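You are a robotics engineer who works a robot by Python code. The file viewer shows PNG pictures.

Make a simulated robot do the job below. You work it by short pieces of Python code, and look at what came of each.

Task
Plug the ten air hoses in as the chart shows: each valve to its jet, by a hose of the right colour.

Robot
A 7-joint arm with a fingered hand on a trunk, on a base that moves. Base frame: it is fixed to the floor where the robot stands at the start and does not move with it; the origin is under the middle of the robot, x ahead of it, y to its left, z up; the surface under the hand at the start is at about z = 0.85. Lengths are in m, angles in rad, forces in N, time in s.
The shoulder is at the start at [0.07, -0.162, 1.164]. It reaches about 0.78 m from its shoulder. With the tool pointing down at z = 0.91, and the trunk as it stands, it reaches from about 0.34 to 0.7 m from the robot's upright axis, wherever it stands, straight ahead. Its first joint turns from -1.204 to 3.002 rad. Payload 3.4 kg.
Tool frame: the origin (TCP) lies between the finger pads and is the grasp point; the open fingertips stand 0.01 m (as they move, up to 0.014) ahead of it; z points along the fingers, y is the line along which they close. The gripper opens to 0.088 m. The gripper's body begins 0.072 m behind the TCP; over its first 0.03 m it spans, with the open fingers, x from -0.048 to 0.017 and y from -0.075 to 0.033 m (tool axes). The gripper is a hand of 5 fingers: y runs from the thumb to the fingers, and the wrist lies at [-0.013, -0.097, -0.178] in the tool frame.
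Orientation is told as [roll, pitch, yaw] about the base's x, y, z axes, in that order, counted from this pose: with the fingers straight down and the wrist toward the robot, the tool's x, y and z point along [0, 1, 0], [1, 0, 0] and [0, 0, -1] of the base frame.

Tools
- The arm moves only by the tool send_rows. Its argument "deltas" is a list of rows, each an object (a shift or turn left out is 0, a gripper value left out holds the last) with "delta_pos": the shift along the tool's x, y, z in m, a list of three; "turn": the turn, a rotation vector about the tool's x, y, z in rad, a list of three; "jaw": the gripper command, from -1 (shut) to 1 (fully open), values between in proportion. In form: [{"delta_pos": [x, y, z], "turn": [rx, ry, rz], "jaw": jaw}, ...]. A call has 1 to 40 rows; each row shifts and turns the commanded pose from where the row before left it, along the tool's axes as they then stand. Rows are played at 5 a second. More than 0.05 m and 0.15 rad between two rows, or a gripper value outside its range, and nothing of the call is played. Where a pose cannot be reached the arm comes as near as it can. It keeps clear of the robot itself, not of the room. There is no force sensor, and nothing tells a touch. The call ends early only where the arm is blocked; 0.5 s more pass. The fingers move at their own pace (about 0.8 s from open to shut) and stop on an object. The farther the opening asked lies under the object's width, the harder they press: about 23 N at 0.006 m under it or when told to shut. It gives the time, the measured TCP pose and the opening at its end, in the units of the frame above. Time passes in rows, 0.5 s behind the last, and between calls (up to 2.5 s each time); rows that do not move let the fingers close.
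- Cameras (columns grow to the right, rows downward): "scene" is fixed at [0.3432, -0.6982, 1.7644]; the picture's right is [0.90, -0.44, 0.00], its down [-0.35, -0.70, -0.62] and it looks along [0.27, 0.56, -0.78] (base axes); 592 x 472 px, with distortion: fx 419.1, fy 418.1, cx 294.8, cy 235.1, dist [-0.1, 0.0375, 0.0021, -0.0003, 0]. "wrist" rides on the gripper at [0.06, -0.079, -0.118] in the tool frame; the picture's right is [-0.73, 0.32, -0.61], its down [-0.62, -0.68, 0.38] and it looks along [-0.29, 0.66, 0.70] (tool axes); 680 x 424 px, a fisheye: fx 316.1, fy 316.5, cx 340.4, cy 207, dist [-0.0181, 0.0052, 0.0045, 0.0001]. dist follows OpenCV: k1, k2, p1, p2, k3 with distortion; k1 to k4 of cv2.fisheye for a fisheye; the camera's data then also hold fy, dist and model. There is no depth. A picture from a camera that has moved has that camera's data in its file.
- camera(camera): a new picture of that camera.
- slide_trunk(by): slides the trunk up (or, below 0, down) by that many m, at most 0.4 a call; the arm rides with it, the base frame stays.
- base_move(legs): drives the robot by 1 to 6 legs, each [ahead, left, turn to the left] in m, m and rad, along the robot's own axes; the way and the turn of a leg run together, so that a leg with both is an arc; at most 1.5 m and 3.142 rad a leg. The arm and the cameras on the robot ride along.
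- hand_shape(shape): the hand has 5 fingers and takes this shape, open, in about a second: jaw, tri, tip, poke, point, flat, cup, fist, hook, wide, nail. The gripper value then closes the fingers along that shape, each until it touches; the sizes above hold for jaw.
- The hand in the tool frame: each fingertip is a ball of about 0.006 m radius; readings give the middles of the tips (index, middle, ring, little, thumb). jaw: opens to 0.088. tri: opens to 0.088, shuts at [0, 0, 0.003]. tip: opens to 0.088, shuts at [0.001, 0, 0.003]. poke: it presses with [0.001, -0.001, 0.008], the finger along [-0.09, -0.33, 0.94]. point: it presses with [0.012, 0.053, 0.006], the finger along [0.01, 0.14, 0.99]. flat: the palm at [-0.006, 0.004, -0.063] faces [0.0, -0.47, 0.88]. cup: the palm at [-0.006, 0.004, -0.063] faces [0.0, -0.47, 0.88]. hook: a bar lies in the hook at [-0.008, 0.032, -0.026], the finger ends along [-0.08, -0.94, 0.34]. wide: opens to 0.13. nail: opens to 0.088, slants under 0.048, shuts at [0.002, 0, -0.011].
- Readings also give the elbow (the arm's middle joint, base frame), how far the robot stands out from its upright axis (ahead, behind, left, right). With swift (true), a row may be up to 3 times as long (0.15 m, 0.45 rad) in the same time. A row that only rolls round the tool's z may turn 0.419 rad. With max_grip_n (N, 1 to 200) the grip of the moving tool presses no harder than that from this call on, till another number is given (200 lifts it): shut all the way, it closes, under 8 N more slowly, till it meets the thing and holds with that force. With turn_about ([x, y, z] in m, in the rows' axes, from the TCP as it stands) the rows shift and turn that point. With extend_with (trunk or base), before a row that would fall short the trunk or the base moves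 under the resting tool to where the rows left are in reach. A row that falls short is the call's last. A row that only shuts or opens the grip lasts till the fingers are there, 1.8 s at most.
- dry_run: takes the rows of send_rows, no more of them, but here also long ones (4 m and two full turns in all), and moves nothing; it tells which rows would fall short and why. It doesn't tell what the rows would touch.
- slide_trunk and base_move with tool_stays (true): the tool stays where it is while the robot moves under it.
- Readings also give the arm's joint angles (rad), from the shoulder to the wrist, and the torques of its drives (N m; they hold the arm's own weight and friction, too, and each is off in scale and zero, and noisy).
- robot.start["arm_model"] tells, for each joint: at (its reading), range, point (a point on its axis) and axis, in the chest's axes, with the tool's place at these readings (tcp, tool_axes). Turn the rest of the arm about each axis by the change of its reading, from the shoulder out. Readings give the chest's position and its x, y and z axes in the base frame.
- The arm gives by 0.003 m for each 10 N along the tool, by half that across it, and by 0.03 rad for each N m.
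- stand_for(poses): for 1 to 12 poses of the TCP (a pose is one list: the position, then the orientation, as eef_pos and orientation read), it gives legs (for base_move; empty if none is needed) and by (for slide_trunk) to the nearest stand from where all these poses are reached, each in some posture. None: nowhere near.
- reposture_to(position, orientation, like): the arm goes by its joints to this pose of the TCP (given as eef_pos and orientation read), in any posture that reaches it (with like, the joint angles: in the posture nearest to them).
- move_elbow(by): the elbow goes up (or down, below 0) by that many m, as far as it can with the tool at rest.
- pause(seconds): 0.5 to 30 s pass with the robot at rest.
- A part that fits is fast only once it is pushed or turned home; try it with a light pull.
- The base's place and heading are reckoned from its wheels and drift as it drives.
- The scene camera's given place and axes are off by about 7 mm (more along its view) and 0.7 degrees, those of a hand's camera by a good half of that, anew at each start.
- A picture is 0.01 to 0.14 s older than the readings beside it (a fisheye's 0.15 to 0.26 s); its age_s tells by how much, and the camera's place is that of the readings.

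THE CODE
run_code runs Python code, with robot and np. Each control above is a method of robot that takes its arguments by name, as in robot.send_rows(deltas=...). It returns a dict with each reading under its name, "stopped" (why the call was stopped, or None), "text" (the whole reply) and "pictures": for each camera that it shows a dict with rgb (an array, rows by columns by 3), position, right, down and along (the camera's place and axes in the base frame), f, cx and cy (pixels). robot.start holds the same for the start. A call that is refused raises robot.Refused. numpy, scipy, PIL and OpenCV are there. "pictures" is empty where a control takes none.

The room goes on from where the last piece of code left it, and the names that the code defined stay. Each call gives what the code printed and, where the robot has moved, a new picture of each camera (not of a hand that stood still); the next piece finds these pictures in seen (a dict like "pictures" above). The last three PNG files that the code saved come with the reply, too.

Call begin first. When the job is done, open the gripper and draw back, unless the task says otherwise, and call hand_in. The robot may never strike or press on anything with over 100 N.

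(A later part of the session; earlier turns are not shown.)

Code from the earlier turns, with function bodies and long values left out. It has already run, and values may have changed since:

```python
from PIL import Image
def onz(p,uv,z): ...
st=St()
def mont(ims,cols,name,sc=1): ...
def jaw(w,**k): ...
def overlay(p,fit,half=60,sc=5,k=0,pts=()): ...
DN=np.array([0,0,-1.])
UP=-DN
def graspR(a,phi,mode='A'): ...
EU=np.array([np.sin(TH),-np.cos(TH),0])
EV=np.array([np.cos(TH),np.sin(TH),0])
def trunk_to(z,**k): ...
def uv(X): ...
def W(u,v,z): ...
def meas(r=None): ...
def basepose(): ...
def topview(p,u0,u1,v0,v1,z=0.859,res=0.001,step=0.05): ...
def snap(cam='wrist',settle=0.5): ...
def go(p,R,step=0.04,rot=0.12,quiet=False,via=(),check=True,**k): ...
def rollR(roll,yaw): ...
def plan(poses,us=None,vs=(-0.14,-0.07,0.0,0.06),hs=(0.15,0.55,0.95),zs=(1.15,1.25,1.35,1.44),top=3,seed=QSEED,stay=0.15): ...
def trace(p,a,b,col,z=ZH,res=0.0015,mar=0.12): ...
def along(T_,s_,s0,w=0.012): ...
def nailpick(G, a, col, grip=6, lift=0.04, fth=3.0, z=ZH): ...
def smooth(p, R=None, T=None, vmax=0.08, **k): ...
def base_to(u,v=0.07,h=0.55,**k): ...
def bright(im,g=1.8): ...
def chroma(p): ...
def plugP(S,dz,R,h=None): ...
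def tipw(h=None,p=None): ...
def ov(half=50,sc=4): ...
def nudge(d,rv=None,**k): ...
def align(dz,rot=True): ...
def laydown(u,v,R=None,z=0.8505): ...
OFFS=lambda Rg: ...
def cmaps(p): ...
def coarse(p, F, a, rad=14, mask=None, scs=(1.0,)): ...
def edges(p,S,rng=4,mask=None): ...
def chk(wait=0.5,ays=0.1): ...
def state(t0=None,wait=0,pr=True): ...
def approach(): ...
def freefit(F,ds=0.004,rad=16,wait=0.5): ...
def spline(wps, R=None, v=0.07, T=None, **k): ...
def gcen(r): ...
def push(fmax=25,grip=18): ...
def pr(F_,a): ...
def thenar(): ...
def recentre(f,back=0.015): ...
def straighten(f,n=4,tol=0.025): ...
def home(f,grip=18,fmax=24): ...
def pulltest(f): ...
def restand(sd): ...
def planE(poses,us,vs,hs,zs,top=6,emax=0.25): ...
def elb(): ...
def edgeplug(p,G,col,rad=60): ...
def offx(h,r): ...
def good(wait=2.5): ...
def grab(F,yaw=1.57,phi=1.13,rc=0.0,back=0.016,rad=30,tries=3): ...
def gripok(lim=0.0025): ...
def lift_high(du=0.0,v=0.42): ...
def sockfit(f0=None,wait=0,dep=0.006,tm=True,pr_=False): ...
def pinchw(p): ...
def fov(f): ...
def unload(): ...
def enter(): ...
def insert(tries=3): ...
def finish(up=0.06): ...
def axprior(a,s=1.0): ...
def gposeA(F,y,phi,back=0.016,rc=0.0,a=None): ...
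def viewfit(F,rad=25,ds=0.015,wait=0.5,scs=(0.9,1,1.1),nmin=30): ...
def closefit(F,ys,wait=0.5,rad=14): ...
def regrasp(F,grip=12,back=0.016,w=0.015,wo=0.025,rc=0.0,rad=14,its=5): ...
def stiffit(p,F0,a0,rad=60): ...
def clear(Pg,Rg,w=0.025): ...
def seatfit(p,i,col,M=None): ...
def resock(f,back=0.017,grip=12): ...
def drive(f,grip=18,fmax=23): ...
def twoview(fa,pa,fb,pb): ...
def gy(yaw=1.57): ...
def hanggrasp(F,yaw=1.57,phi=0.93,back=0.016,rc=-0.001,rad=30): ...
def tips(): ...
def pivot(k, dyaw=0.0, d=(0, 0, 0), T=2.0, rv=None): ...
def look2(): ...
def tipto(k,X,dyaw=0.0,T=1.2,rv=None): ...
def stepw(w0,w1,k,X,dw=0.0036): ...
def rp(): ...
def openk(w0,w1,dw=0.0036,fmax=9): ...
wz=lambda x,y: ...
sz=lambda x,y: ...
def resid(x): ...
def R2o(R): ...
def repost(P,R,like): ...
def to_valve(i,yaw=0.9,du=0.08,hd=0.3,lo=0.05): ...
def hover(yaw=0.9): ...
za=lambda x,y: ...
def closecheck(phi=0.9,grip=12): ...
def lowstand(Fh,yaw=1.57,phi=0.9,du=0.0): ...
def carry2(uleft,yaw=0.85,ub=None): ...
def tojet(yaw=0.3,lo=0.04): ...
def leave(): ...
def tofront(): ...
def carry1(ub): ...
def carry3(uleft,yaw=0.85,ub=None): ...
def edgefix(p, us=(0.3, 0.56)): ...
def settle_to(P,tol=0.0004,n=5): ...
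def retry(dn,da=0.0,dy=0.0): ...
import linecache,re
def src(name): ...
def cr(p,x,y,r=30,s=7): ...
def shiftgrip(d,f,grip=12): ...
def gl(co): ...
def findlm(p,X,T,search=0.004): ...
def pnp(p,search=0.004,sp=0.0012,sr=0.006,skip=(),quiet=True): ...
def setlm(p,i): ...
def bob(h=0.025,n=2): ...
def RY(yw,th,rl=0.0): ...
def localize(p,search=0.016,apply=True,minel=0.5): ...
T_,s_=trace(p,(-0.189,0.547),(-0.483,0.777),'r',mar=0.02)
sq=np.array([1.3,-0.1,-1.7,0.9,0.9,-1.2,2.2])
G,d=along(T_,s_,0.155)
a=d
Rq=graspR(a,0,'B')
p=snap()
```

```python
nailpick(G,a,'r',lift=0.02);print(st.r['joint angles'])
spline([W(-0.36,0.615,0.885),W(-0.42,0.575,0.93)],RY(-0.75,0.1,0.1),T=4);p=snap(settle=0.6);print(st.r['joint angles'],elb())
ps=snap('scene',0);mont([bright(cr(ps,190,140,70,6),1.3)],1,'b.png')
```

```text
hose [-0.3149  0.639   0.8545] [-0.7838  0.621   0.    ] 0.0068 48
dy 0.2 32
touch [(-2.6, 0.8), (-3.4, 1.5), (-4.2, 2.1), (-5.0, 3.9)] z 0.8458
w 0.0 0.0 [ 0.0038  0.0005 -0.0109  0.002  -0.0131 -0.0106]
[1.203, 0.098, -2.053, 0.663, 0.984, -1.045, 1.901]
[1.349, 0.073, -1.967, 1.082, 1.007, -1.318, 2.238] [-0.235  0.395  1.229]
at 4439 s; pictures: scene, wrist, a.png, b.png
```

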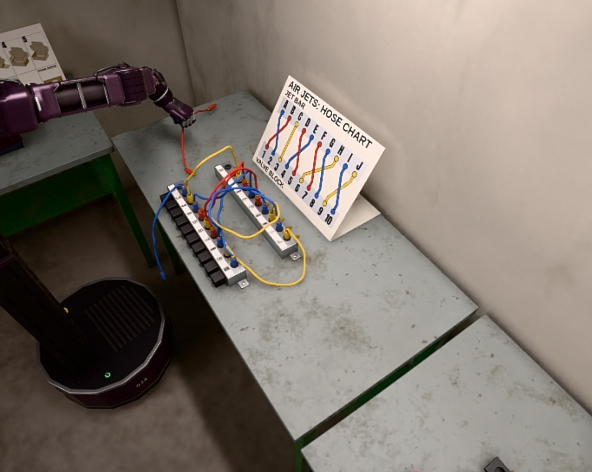

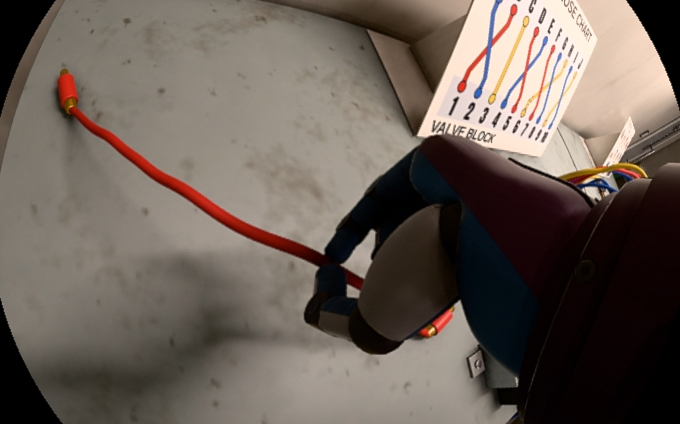

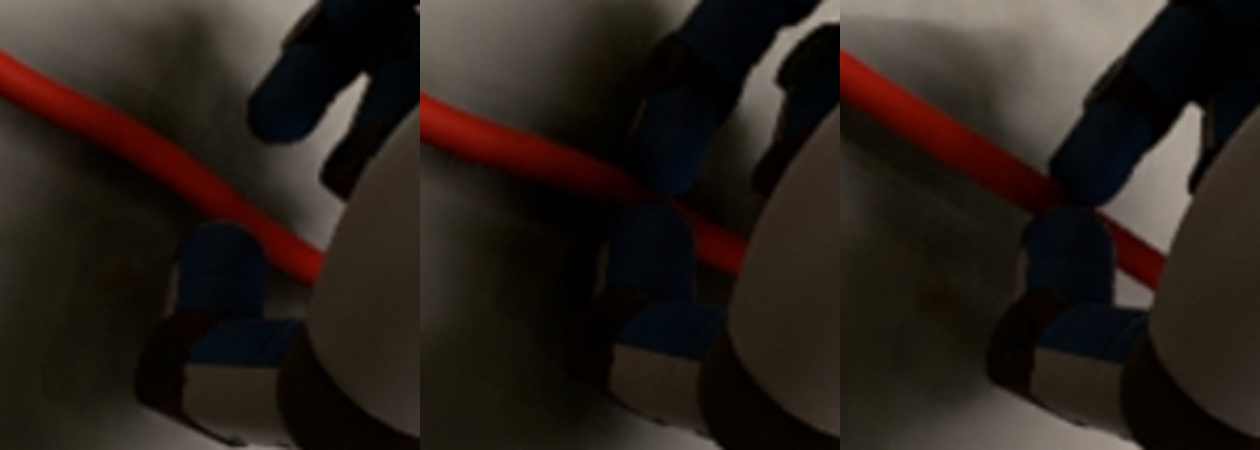

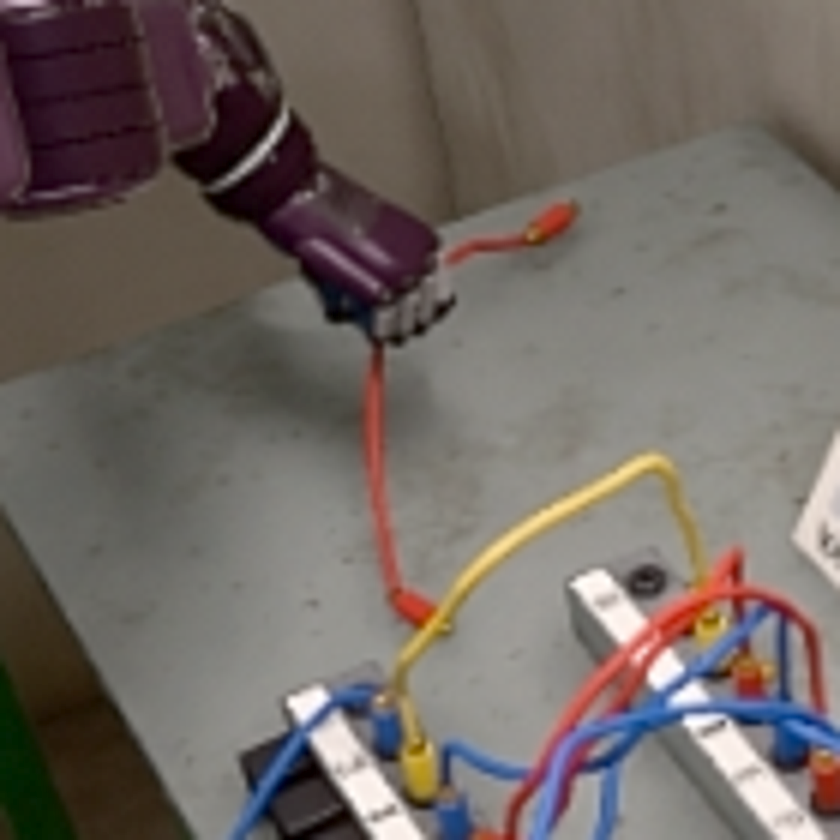

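```python
smooth(W(-0.41,0.55,1.02),RY(-0.9,0.2,0.25),T=3)
restand([-0.318,-0.13,0.4,1.32]);print(st.r['joint angles'],elb())
smooth(W(-0.42,0.425,1.01),RY(-1.05,0.2,0.3),T=3.6);p=snap(settle=1.0);print(st.r['joint angles'],elb())
ps=snap('scene',0);mont([bright(cr(ps,165,150,60,8),1.3)],1,'a.png')
```

```text
base u,v,h [-0.318 -0.133  0.395] stop None
[1.445, 0.031, -1.939, 0.503, 1.389, -1.143, 1.813] [-0.274  0.27   1.276]
[1.614, 0.251, -2.079, 1.426, 1.304, -1.26, 2.63] [-0.207  0.288  1.322]
at 4453 s; pictures: scene, wrist, a.png
```

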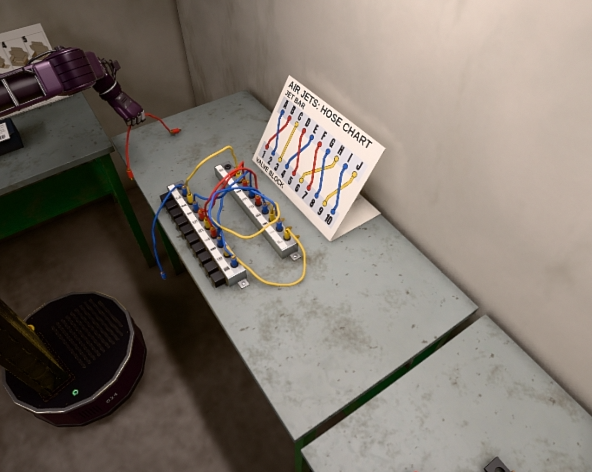

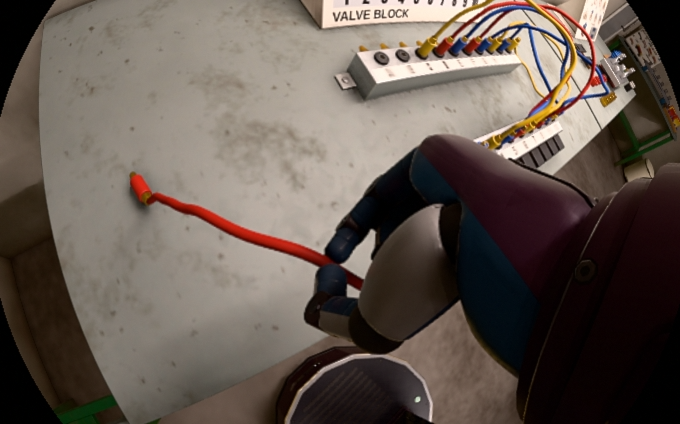

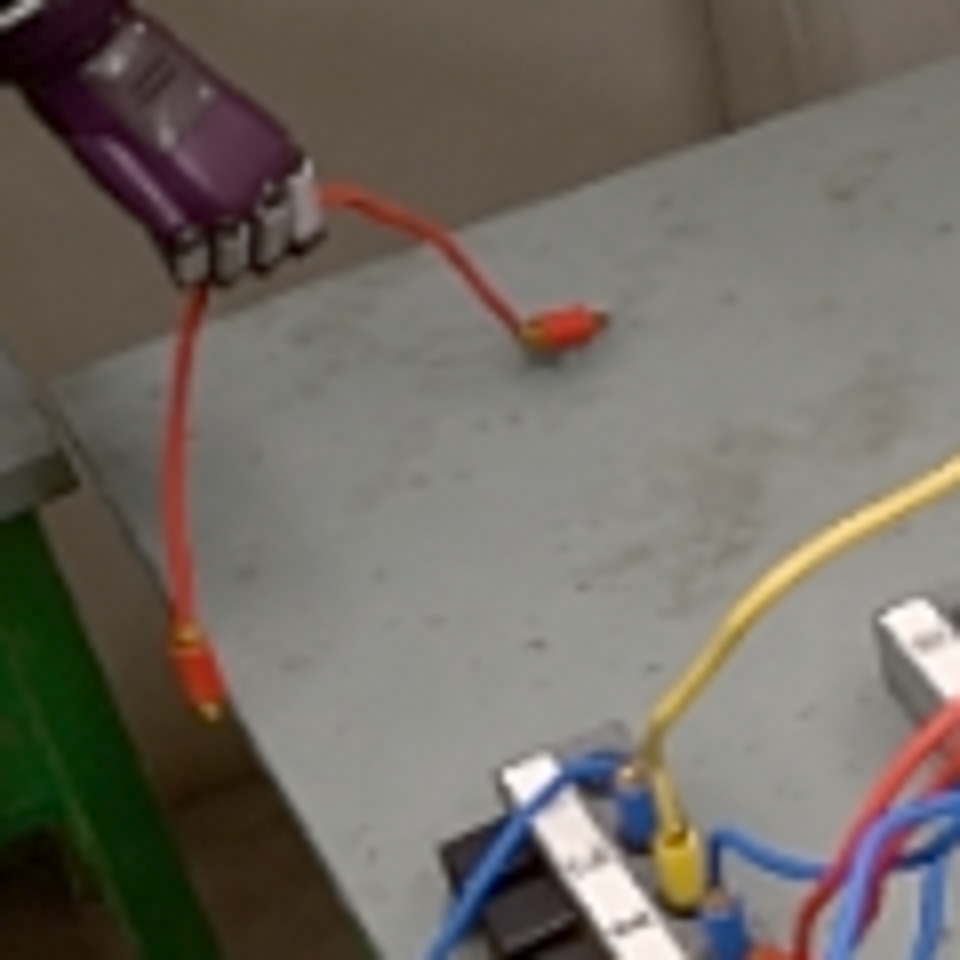

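```python
smooth(W(-0.42,0.405,1.005),T=1.6);smooth(W(-0.42,0.41,0.95),T=2);s1=snap('scene',0.5)
smooth(W(-0.425,0.465,0.875),T=3);p=snap(settle=0.6);print(st.r['joint angles'],elb())
ps=snap('scene',0);mont([bright(cr(s,165,150,60,6),1.3) for s in (s1,ps)],2,'a.png')
```

```text
[1.227, 0.037, -2.042, 0.716, 1.23, -1.033, 2.321] [-0.269  0.251  1.207]
at 4463 s; pictures: scene, wrist, a.png
```

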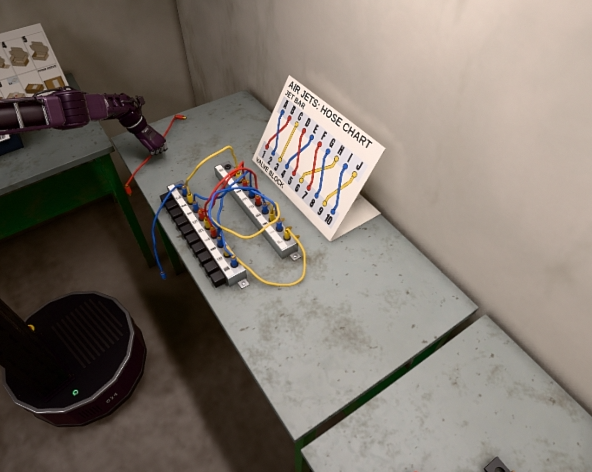

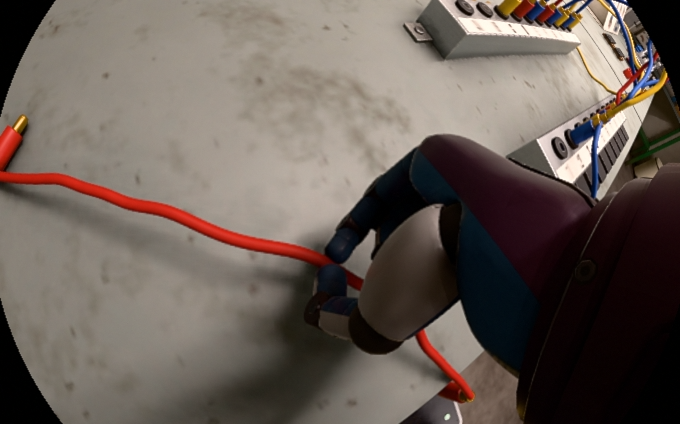

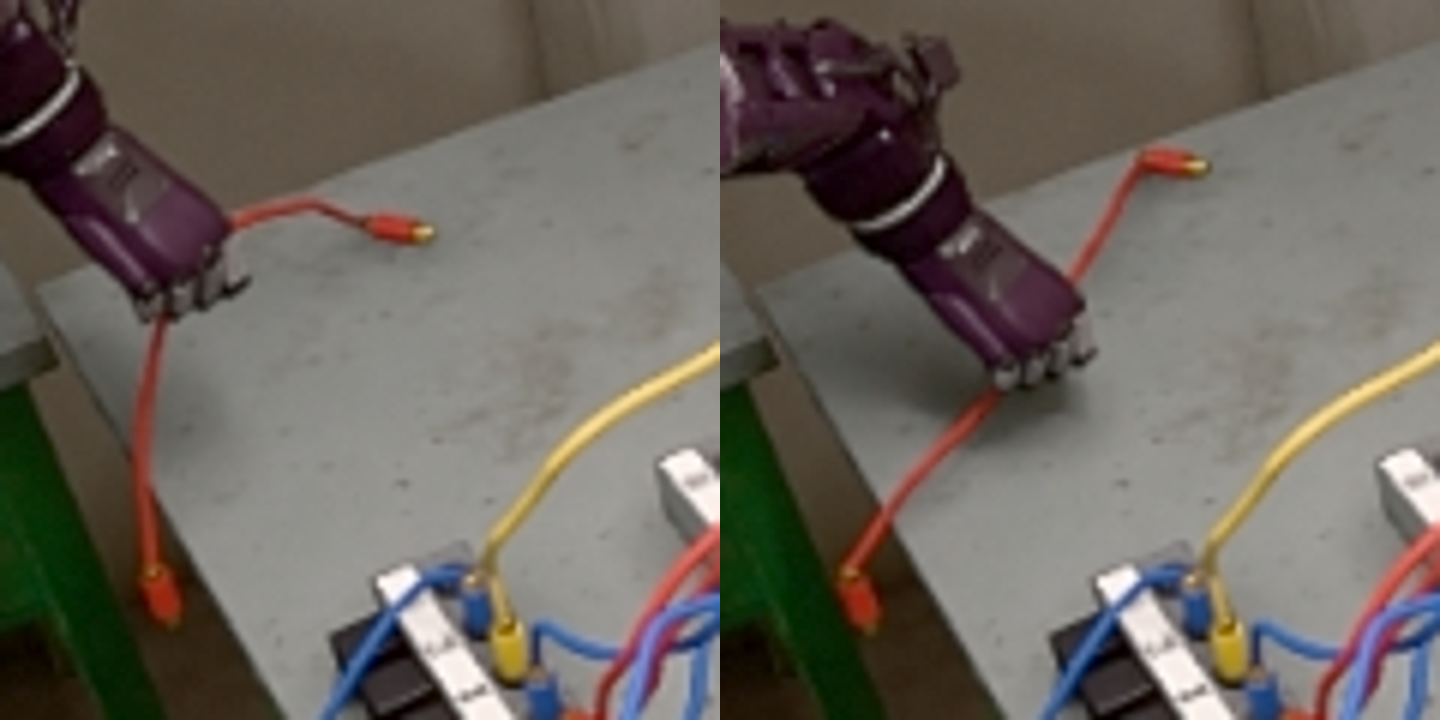

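```python
smooth(W(-0.395,0.462,0.863),RY(-1.15,0.2,0.3),T=2.4);p=snap(settle=0.8);print(st.r['joint angles'],elb())
ps=snap('scene',0);mont([bright(cr(ps,165,150,60,8),1.3)],1,'a.png');edgefix(p,(-0.5,-0.44))
```

```text
[1.216, 0.108, -2.04, 0.792, 1.201, -1.047, 2.435] [-0.247  0.259  1.203]
edge at 0.3848
at 4467 s; pictures: scene, wrist, a.png
```

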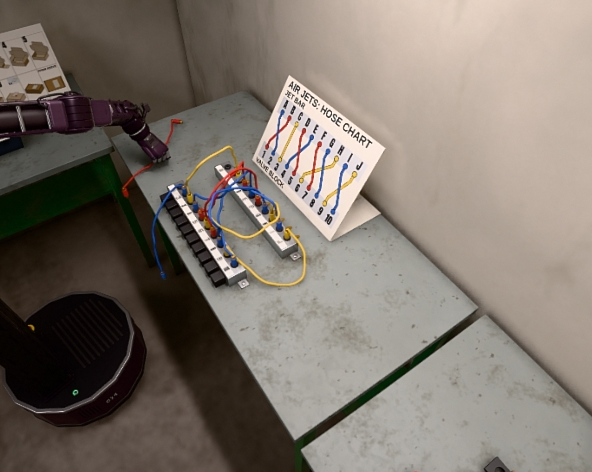

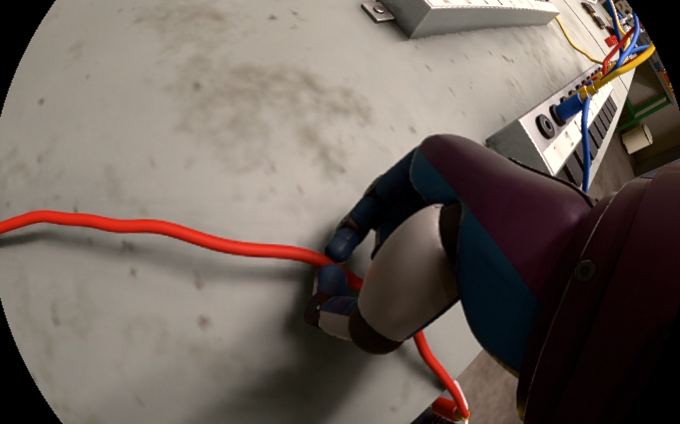

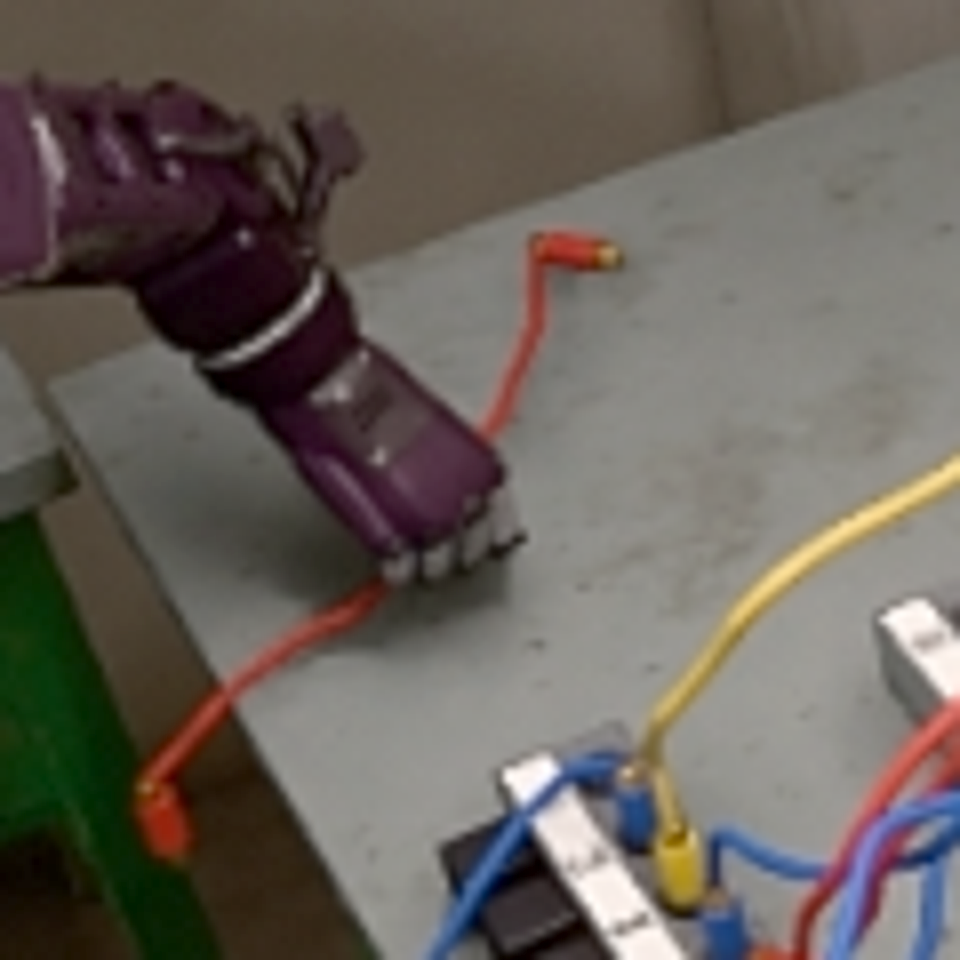

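```python
Fs=onz(ps,[(123.5,188.7)],0.84)[0];print(uv(Fs))
smooth(st.p+EV*0.007+DN*0.002,T=1.2);jaw(0.024);smooth(st.p+UP*0.06,T=2);s1=snap('scene',0)
smooth(W(-0.39,0.44,0.99),RY(-0.2,0.1,0.15),T=4)
smooth(W(-0.37,0.42,0.99),RY(0.7,0,0),T=4)
smooth(W(-0.35,0.39,0.96),RY(1.57,0,0),T=4);p=snap(settle=0.6);print(st.r['joint angles'],elb())
Fh=edgeplug(p,(Fs@EU,0.386),'r');edgefix(p,(-0.5,-0.42))
ps=snap('scene',0);mont([bright(cr(s1,165,150,60,6),1.3),bright(overlay(p,dict(F=Fh,a=DN),90,4),1.4)],2,'a.png')
```

```text
[-0.3461  0.3059  0.84  ]
[1.396, 0.721, -1.888, 1.475, 2.007, -0.62, -0.873] [-0.062  0.26   1.254]
edge plug [-0.3411  0.3168  0.803 ] 0.25
edge at 0.3542
at 4486 s; pictures: scene, wrist, a.png
```

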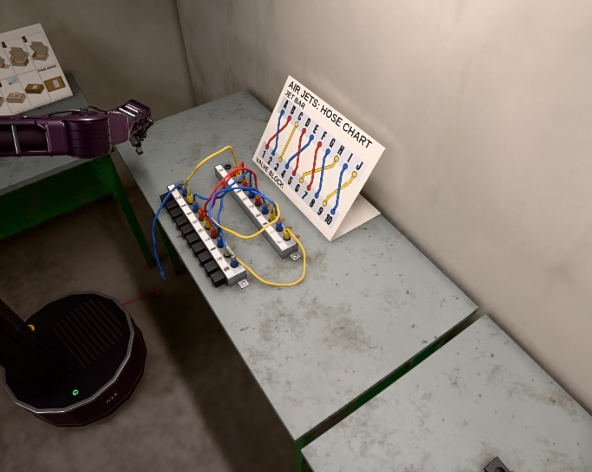

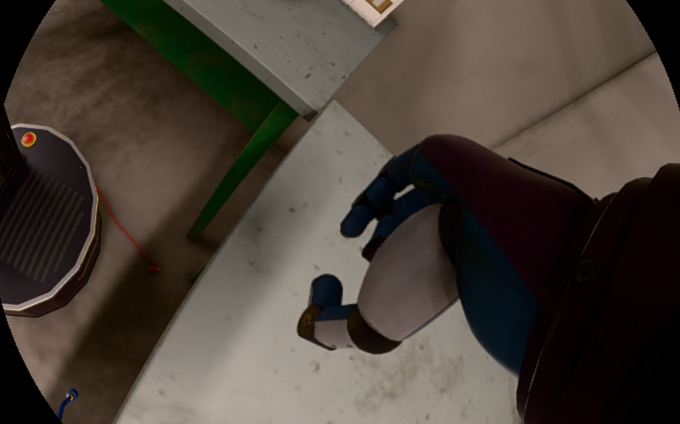

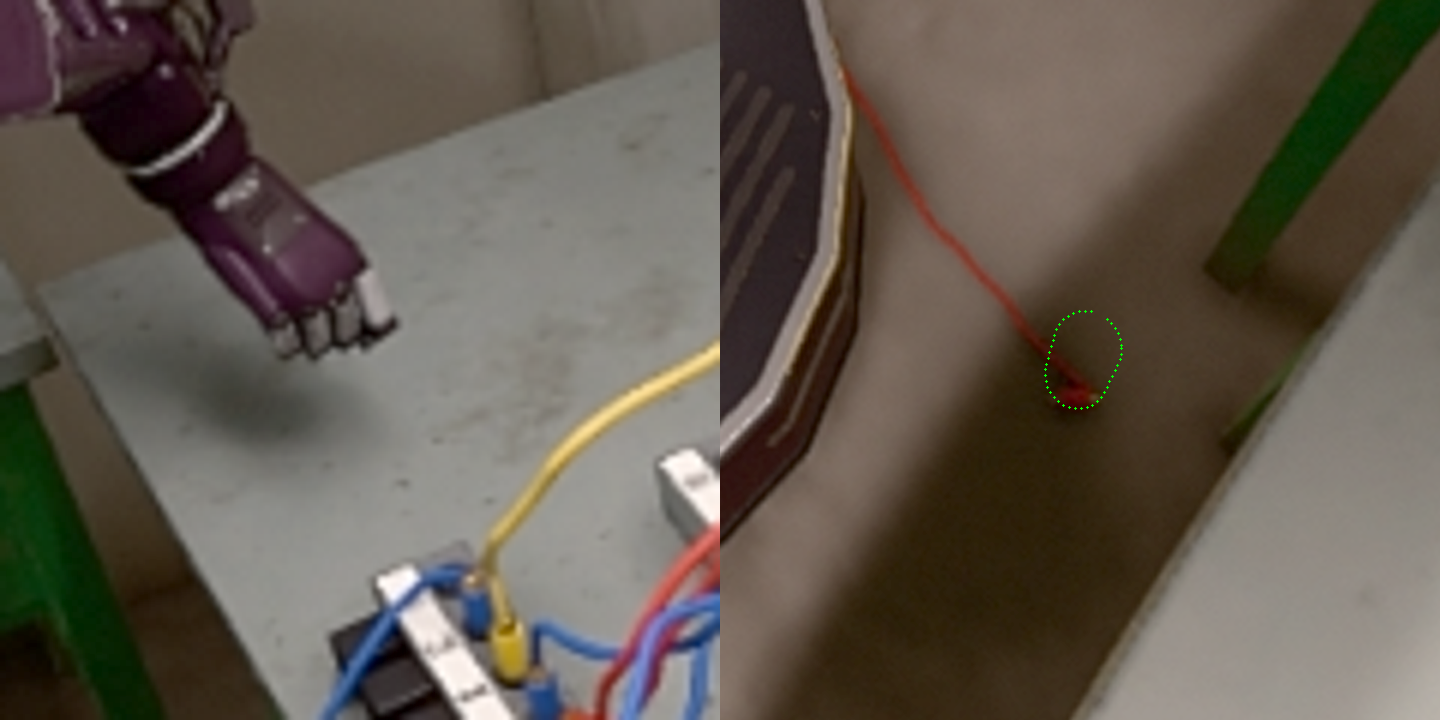

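```python
print([uv(x) for x in onz(ps,[(157,294),(122,302)],0.005)],[uv(x) for x in onz(p,[(152,268),(98,188)],0.005)],uv(basepose()[0]) if len(basepose()[0])==3 else basepose())
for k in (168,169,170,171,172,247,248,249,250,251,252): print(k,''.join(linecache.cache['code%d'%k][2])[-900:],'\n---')
src('planE');src('okstand');src('base_to')
mont([bright(cr(ps,135,300,50,8),2.2),bright(cr(p,115,215,70,6),2.0)],2,'a.png')
```

```text
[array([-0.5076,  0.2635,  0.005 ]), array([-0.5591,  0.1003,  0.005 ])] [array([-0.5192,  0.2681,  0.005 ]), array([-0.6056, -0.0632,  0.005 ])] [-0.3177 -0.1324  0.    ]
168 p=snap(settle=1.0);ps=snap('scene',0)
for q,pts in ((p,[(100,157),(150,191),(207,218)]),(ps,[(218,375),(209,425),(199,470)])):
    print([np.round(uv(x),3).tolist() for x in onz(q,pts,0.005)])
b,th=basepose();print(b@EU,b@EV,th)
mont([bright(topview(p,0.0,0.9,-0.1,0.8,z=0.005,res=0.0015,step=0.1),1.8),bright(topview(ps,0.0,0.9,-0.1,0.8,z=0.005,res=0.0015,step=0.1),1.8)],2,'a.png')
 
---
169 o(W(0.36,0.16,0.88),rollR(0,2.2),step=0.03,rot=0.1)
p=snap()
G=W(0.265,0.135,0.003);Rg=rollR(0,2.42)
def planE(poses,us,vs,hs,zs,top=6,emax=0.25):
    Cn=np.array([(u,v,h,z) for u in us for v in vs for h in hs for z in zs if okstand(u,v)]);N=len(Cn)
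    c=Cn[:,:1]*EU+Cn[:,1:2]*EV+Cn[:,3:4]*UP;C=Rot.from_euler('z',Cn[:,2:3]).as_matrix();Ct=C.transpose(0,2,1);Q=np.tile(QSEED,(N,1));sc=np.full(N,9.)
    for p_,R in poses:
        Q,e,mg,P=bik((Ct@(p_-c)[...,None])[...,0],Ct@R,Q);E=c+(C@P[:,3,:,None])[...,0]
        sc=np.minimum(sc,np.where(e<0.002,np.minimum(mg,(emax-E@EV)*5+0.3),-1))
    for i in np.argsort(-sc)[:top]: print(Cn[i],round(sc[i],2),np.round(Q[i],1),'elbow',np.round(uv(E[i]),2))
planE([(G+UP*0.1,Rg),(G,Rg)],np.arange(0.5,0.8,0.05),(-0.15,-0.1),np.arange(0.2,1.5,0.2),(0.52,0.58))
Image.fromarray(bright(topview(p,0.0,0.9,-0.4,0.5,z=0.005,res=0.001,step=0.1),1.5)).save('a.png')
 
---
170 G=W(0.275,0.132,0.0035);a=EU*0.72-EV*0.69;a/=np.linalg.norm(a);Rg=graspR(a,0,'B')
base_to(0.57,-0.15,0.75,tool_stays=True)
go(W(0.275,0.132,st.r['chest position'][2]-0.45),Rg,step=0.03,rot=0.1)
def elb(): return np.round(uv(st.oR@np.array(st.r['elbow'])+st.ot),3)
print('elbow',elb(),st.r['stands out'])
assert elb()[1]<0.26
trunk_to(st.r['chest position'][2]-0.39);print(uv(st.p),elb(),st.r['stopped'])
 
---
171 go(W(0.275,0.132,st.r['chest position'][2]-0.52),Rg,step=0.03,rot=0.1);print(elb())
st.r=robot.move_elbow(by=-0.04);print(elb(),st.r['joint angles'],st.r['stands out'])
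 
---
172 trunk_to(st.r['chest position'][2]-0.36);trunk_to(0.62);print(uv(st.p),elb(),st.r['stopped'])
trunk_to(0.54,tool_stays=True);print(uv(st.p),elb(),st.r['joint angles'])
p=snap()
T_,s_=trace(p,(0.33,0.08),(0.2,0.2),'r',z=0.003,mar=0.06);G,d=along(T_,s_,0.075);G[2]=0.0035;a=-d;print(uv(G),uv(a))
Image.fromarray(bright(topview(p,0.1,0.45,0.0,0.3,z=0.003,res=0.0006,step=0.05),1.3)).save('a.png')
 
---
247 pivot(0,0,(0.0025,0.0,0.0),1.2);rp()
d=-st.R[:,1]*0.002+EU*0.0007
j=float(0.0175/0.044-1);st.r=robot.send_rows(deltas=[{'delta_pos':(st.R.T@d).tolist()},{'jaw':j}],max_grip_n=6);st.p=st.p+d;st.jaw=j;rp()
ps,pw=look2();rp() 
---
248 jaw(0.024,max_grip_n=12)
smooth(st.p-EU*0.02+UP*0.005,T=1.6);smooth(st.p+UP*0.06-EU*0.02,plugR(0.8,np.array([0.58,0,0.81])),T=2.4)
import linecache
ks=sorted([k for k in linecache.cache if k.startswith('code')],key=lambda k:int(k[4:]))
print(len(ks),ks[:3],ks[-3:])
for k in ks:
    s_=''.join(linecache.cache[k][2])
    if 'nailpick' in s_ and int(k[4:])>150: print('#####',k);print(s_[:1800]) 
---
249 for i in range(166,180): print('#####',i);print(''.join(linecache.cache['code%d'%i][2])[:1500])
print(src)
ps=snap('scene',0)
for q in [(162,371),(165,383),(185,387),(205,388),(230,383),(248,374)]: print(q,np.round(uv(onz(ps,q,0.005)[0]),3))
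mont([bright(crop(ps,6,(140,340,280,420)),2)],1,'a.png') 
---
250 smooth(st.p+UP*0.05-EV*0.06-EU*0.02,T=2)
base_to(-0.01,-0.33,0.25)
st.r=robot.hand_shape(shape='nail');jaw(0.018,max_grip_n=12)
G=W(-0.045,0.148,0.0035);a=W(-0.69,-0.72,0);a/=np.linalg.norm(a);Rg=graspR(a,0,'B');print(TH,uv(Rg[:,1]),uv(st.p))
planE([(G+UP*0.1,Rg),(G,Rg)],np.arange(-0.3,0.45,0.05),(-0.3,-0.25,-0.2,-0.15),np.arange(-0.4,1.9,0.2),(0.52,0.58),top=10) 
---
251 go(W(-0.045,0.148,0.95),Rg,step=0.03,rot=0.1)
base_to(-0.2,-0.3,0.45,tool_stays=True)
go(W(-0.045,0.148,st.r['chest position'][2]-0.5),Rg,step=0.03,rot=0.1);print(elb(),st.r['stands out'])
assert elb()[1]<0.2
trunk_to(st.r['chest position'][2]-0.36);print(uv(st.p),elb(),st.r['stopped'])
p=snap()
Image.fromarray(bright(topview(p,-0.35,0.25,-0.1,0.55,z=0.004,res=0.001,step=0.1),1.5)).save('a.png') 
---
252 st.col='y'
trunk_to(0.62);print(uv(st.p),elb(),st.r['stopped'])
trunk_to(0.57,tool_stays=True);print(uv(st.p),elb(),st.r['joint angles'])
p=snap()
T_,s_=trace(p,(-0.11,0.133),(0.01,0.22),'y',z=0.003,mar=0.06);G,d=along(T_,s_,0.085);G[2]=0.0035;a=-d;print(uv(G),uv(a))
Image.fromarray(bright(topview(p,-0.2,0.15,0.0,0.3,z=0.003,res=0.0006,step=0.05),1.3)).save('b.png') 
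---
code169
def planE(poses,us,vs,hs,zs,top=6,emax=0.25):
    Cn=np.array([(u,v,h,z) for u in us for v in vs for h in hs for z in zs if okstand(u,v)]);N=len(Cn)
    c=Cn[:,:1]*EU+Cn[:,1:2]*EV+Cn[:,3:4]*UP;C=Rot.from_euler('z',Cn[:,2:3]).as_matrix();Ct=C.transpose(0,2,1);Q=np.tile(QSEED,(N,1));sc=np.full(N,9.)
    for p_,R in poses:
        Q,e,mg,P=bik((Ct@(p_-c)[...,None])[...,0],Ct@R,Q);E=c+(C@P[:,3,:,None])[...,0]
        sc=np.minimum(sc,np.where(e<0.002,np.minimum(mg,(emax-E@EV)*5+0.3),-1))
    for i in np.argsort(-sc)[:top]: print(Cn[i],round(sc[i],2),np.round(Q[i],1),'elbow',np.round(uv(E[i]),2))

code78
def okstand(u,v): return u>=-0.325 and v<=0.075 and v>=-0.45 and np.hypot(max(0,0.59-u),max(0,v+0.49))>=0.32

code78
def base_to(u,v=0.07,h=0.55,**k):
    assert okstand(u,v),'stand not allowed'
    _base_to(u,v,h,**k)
at 4486 s; pictures: a.png
```

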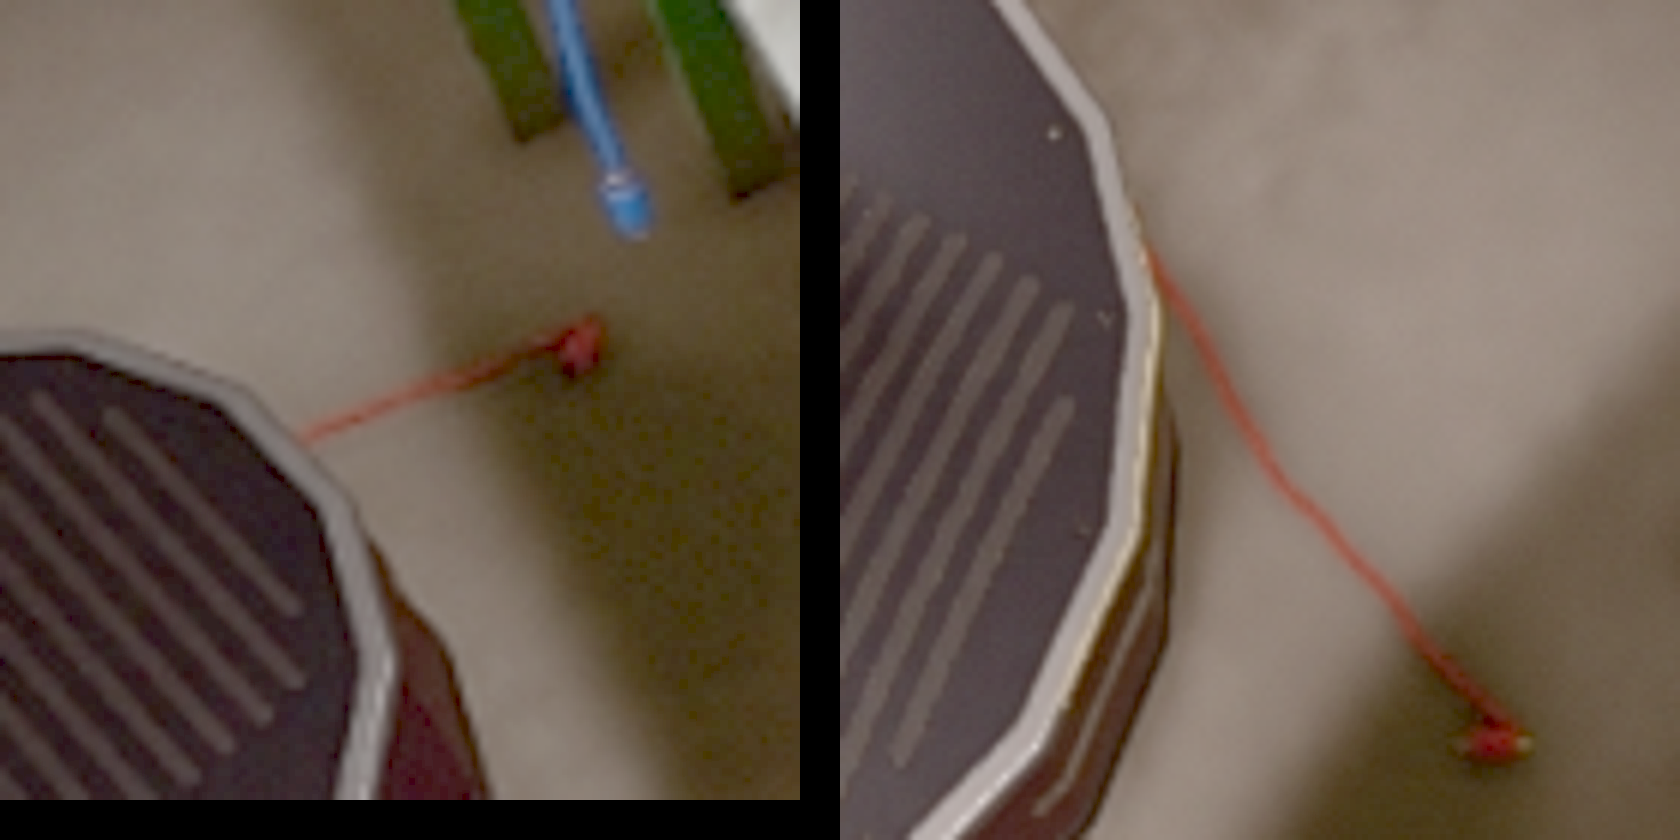

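```python
smooth(W(-0.38,0.33,1.05),T=2)
base_to(-0.12,-0.20,0.4,tool_stays=True);base_to(-0.10,-0.22,0.8,tool_stays=True)
smooth(W(-0.42,0.15,1.0),rollR(0,1.9),T=4);p=snap(settle=1.0);ps=snap('scene',0);print(st.r['joint angles'],elb())
mont([bright(topview(p,-1.0,-0.1,-0.45,0.55,z=0.004,res=0.0014,step=0.1),1.6),bright(topview(p,-1.0,-0.1,-0.45,0.55,z=0.851,res=0.0014,step=0.1),1.3)],2,'a.png')
Image.fromarray(bright(topview(ps,-1.0,-0.1,-0.45,0.55,z=0.004,res=0.0014,step=0.1),1.8)).save('b.png')
```

```text
base u,v,h [-0.121 -0.195  0.4  ] stop None
base u,v,h [-0.108 -0.22   0.804] stop None
[1.545, 0.49, -2.002, 1.672, 1.536, -0.489, -0.061] [-0.1    0.235  1.294]
at 4502 s; pictures: scene, wrist, a.png, b.png
```

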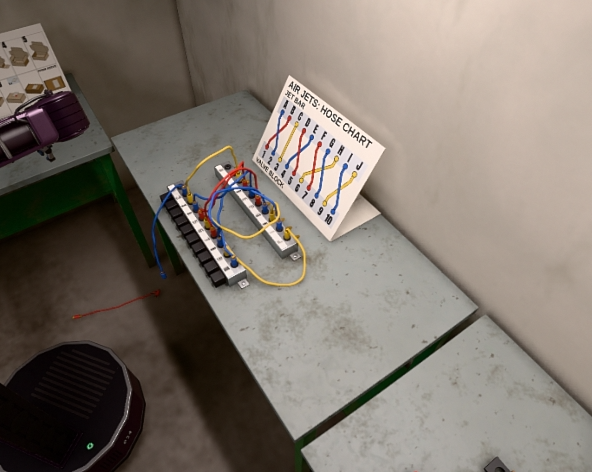

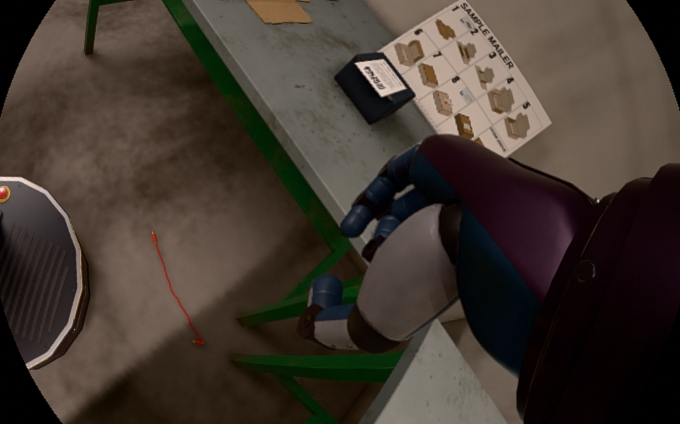

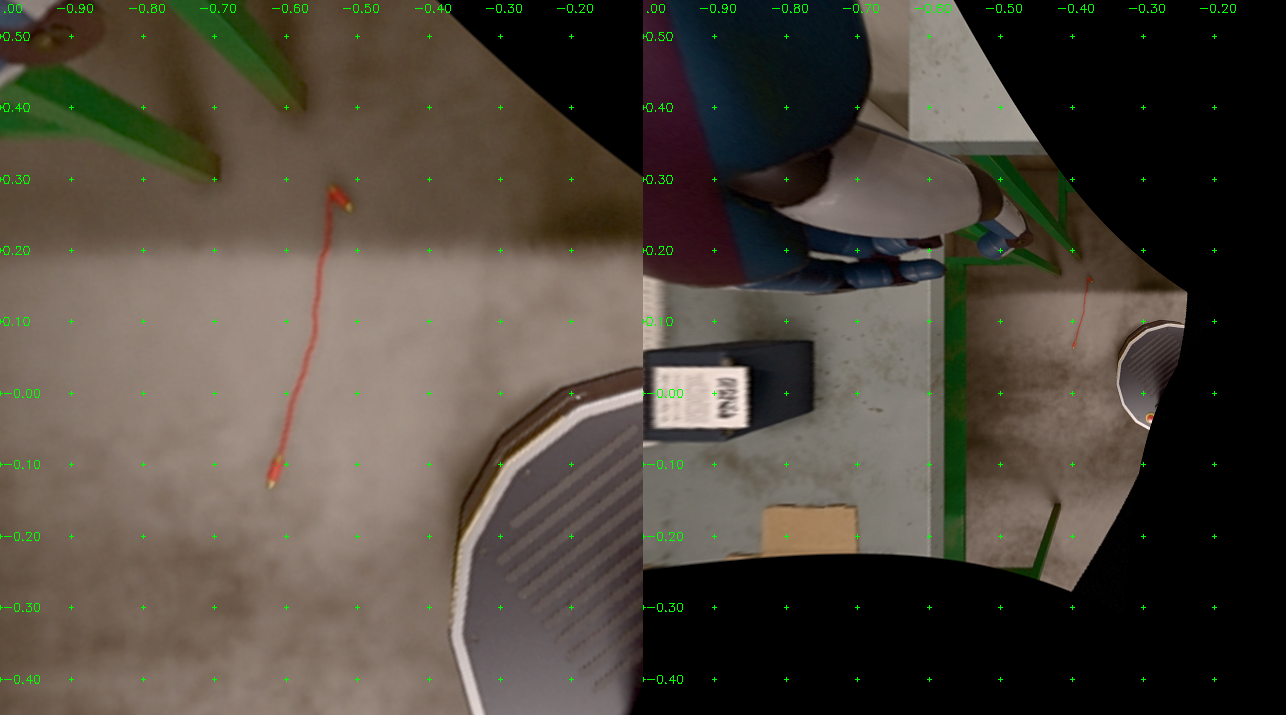

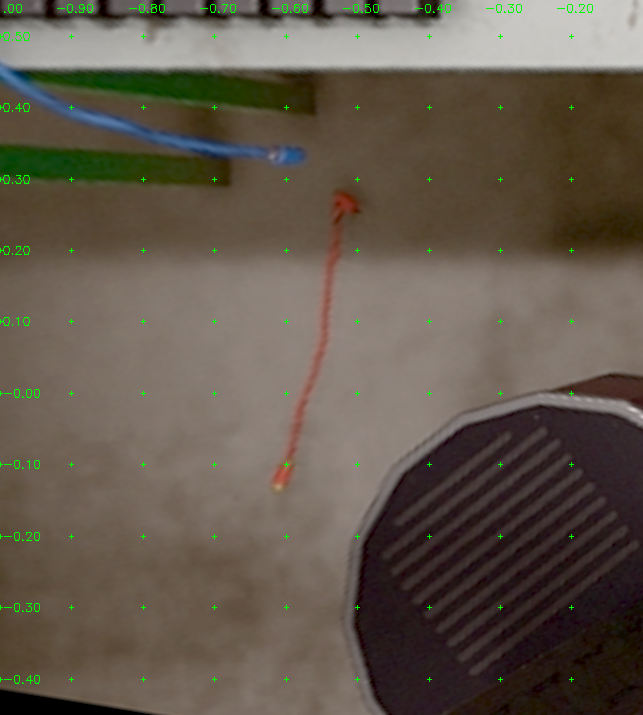

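```python
G=W(-0.592,-0.015,0.0035);a=W(-0.25,-0.97,0);a/=np.linalg.norm(a);Rq=graspR(a,0,'B');print(uv(Rq[:,1]),uv(st.p))
planE([(W(-0.46,-0.015,0.12),Rq),(G+UP*0.1,Rq),(G,Rq)],np.arange(-0.3,0.05,0.05),(-0.42,-0.36,-0.3,-0.24,-0.18),np.arange(0.4,1.9,0.2),(0.52,0.58),top=10,emax=0.18)
print(st.r['trunk travel left (down, up)'],st.r['chest position'])
```

```text
[-0.9684  0.2496  0.    ] [-0.42  0.15  1.  ]
[-0.05 -0.42  1.8   0.52] 0.7 [ 0.5  0.8 -0.8  0.8  0.9 -0.4  0.3] elbow [-0.28 -0.07  0.33]
[-0.15 -0.42  1.6   0.58] 0.69 [ 0.4  0.7 -0.9  0.8  0.6 -0.3  0.6] elbow [-0.3  -0.06  0.36]
[-0.2  -0.42  1.2   0.58] 0.68 [ 0.6  0.4 -1.   0.7  0.7 -0.3  0.2] elbow [-0.29 -0.08  0.34]
[-0.25 -0.42  1.    0.58] 0.66 [ 0.6  0.3 -1.1  0.8  0.7 -0.4  0.1] elbow [-0.29 -0.09  0.33]
[-0.2  -0.42  1.4   0.58] 0.64 [ 0.4  0.6 -0.9  1.   0.5 -0.4  0.5] elbow [-0.29 -0.06  0.34]
[-0.3  -0.42  0.8   0.58] 0.62 [ 0.6  0.2 -1.2  0.9  0.7 -0.4 -0. ] elbow [-0.29 -0.1   0.33]
[-0.1  -0.42  1.6   0.52] 0.62 [ 0.5  0.7 -0.9  1.   0.7 -0.5  0.5] elbow [-0.27 -0.05  0.31]
[-0.25 -0.42  1.2   0.58] 0.62 [ 0.4  0.5 -1.   1.   0.5 -0.4  0.4] elbow [-0.28 -0.06  0.33]
[-0.1  -0.36  1.6   0.58] 0.61 [ 0.5  0.5 -0.9  0.7  0.5 -0.4  0.6] elbow [-0.29 -0.05  0.34]
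[-0.3  -0.42  1.    0.58] 0.61 [ 0.5  0.4 -1.   1.1  0.6 -0.4  0.2] elbow [-0.28 -0.08  0.33]
[-0.8, 0.14] [-0.2025, 0.0655, 1.3114]
at 4502 s; pictures: none, as the robot has not moved
```

```python
smooth(W(-0.45,0.0,1.0),rollR(0,1.6),T=3)
base_to(-0.13,-0.36,1.1,tool_stays=True);base_to(-0.15,-0.40,1.5,tool_stays=True);print(st.r['joint angles'],elb(),uv(st.p))
go(W(-0.45,-0.015,st.r['chest position'][2]-0.5),Rq,step=0.03,rot=0.1);print(elb(),st.r['stands out'])
assert elb()[1]<0.2
trunk_to(st.r['chest position'][2]-0.36);print(uv(st.p),elb(),st.r['stopped'])
p=snap()
Image.fromarray(bright(topview(p,-0.85,-0.3,-0.25,0.4,z=0.004,res=0.001,step=0.1),1.5)).save('a.png')
```

```text
base u,v,h [-0.121 -0.36   1.107] stop None
base u,v,h [-0.151 -0.401  1.5  ] stop None
[1.363, 1.621, -1.916, 2.154, 0.815, -0.538, 0.677] [-0.133  0.08   1.303] [-0.4501  0.0016  0.999 ]
t 4515.1 uvz [-0.449  -0.0138  0.8145] err [ 1.3 -0.8  0.8] w 0.024 q [ 0.84  1.16 -1.92  1.75 -0.23 -0.62  1.94]
[-0.231  0.065  1.209] [0.425, 0.261, 0.261, 0.506]
[-0.4502 -0.0138  0.4549] [-0.23   0.063  0.848] None
at 4521 s; pictures: scene, wrist, a.png
```

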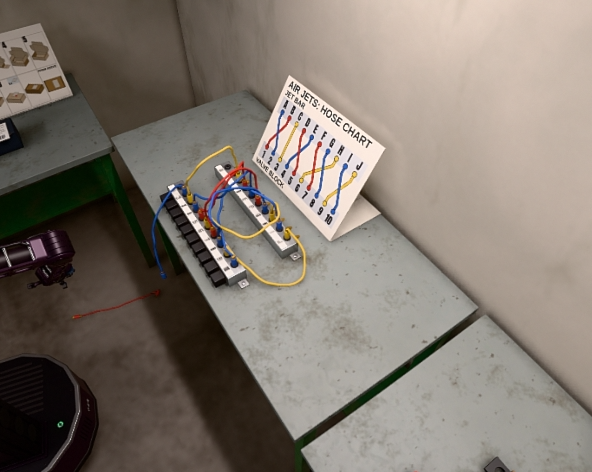

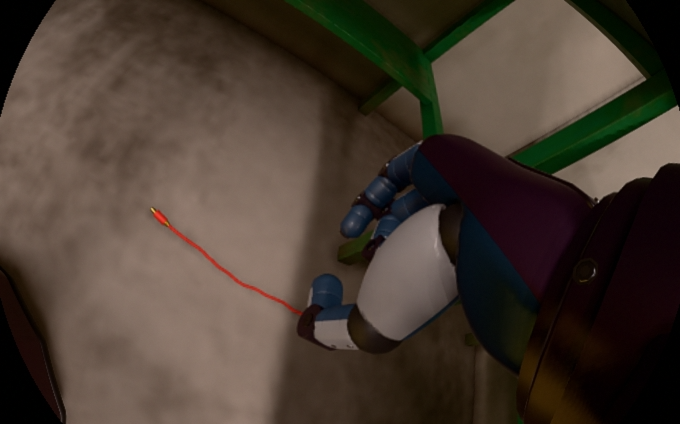

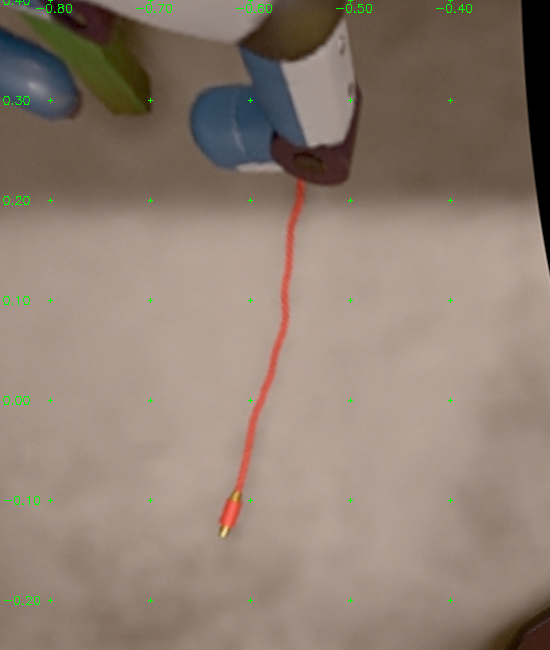

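```python
trunk_to(0.65);print(uv(st.p),elb(),st.r['stopped'])
go(W(-0.59,-0.02,0.15),Rq,step=0.03,rot=0.1);print(elb())
trunk_to(0.57,tool_stays=True);print(uv(st.p),elb(),st.r['joint angles']);jaw(0.018)
p=snap()
T_,s_=trace(p,(-0.612,-0.09),(-0.575,0.04),'r',z=0.003,mar=0.04);G,d=along(T_,s_,0.07);G[2]=0.0035;a=-d;print(uv(G),uv(a))
Image.fromarray(bright(topview(p,-0.72,-0.45,-0.18,0.12,z=0.003,res=0.0005,step=0.05),1.3)).save('b.png')
```

```text
[-0.4506 -0.0148  0.1514] [-0.234  0.064  0.547] None
t 4526.9 uvz [-0.5896 -0.0195  0.1492] err [ 0.6 -0.4 -0.8] w 0.024 q [ 1.08  0.83 -2.04  1.34  0.2  -0.47  1.74]
[-0.337  0.019  0.531]
[-0.5897 -0.019   0.1495] [-0.32   0.049  0.508] [1.333, 0.965, -2.133, 1.627, 0.389, -0.588, 1.583]
[-0.5979 -0.0194  0.0035] [-0.2599 -0.9656 -0.    ]
at 4530 s; pictures: scene, wrist, b.png
```

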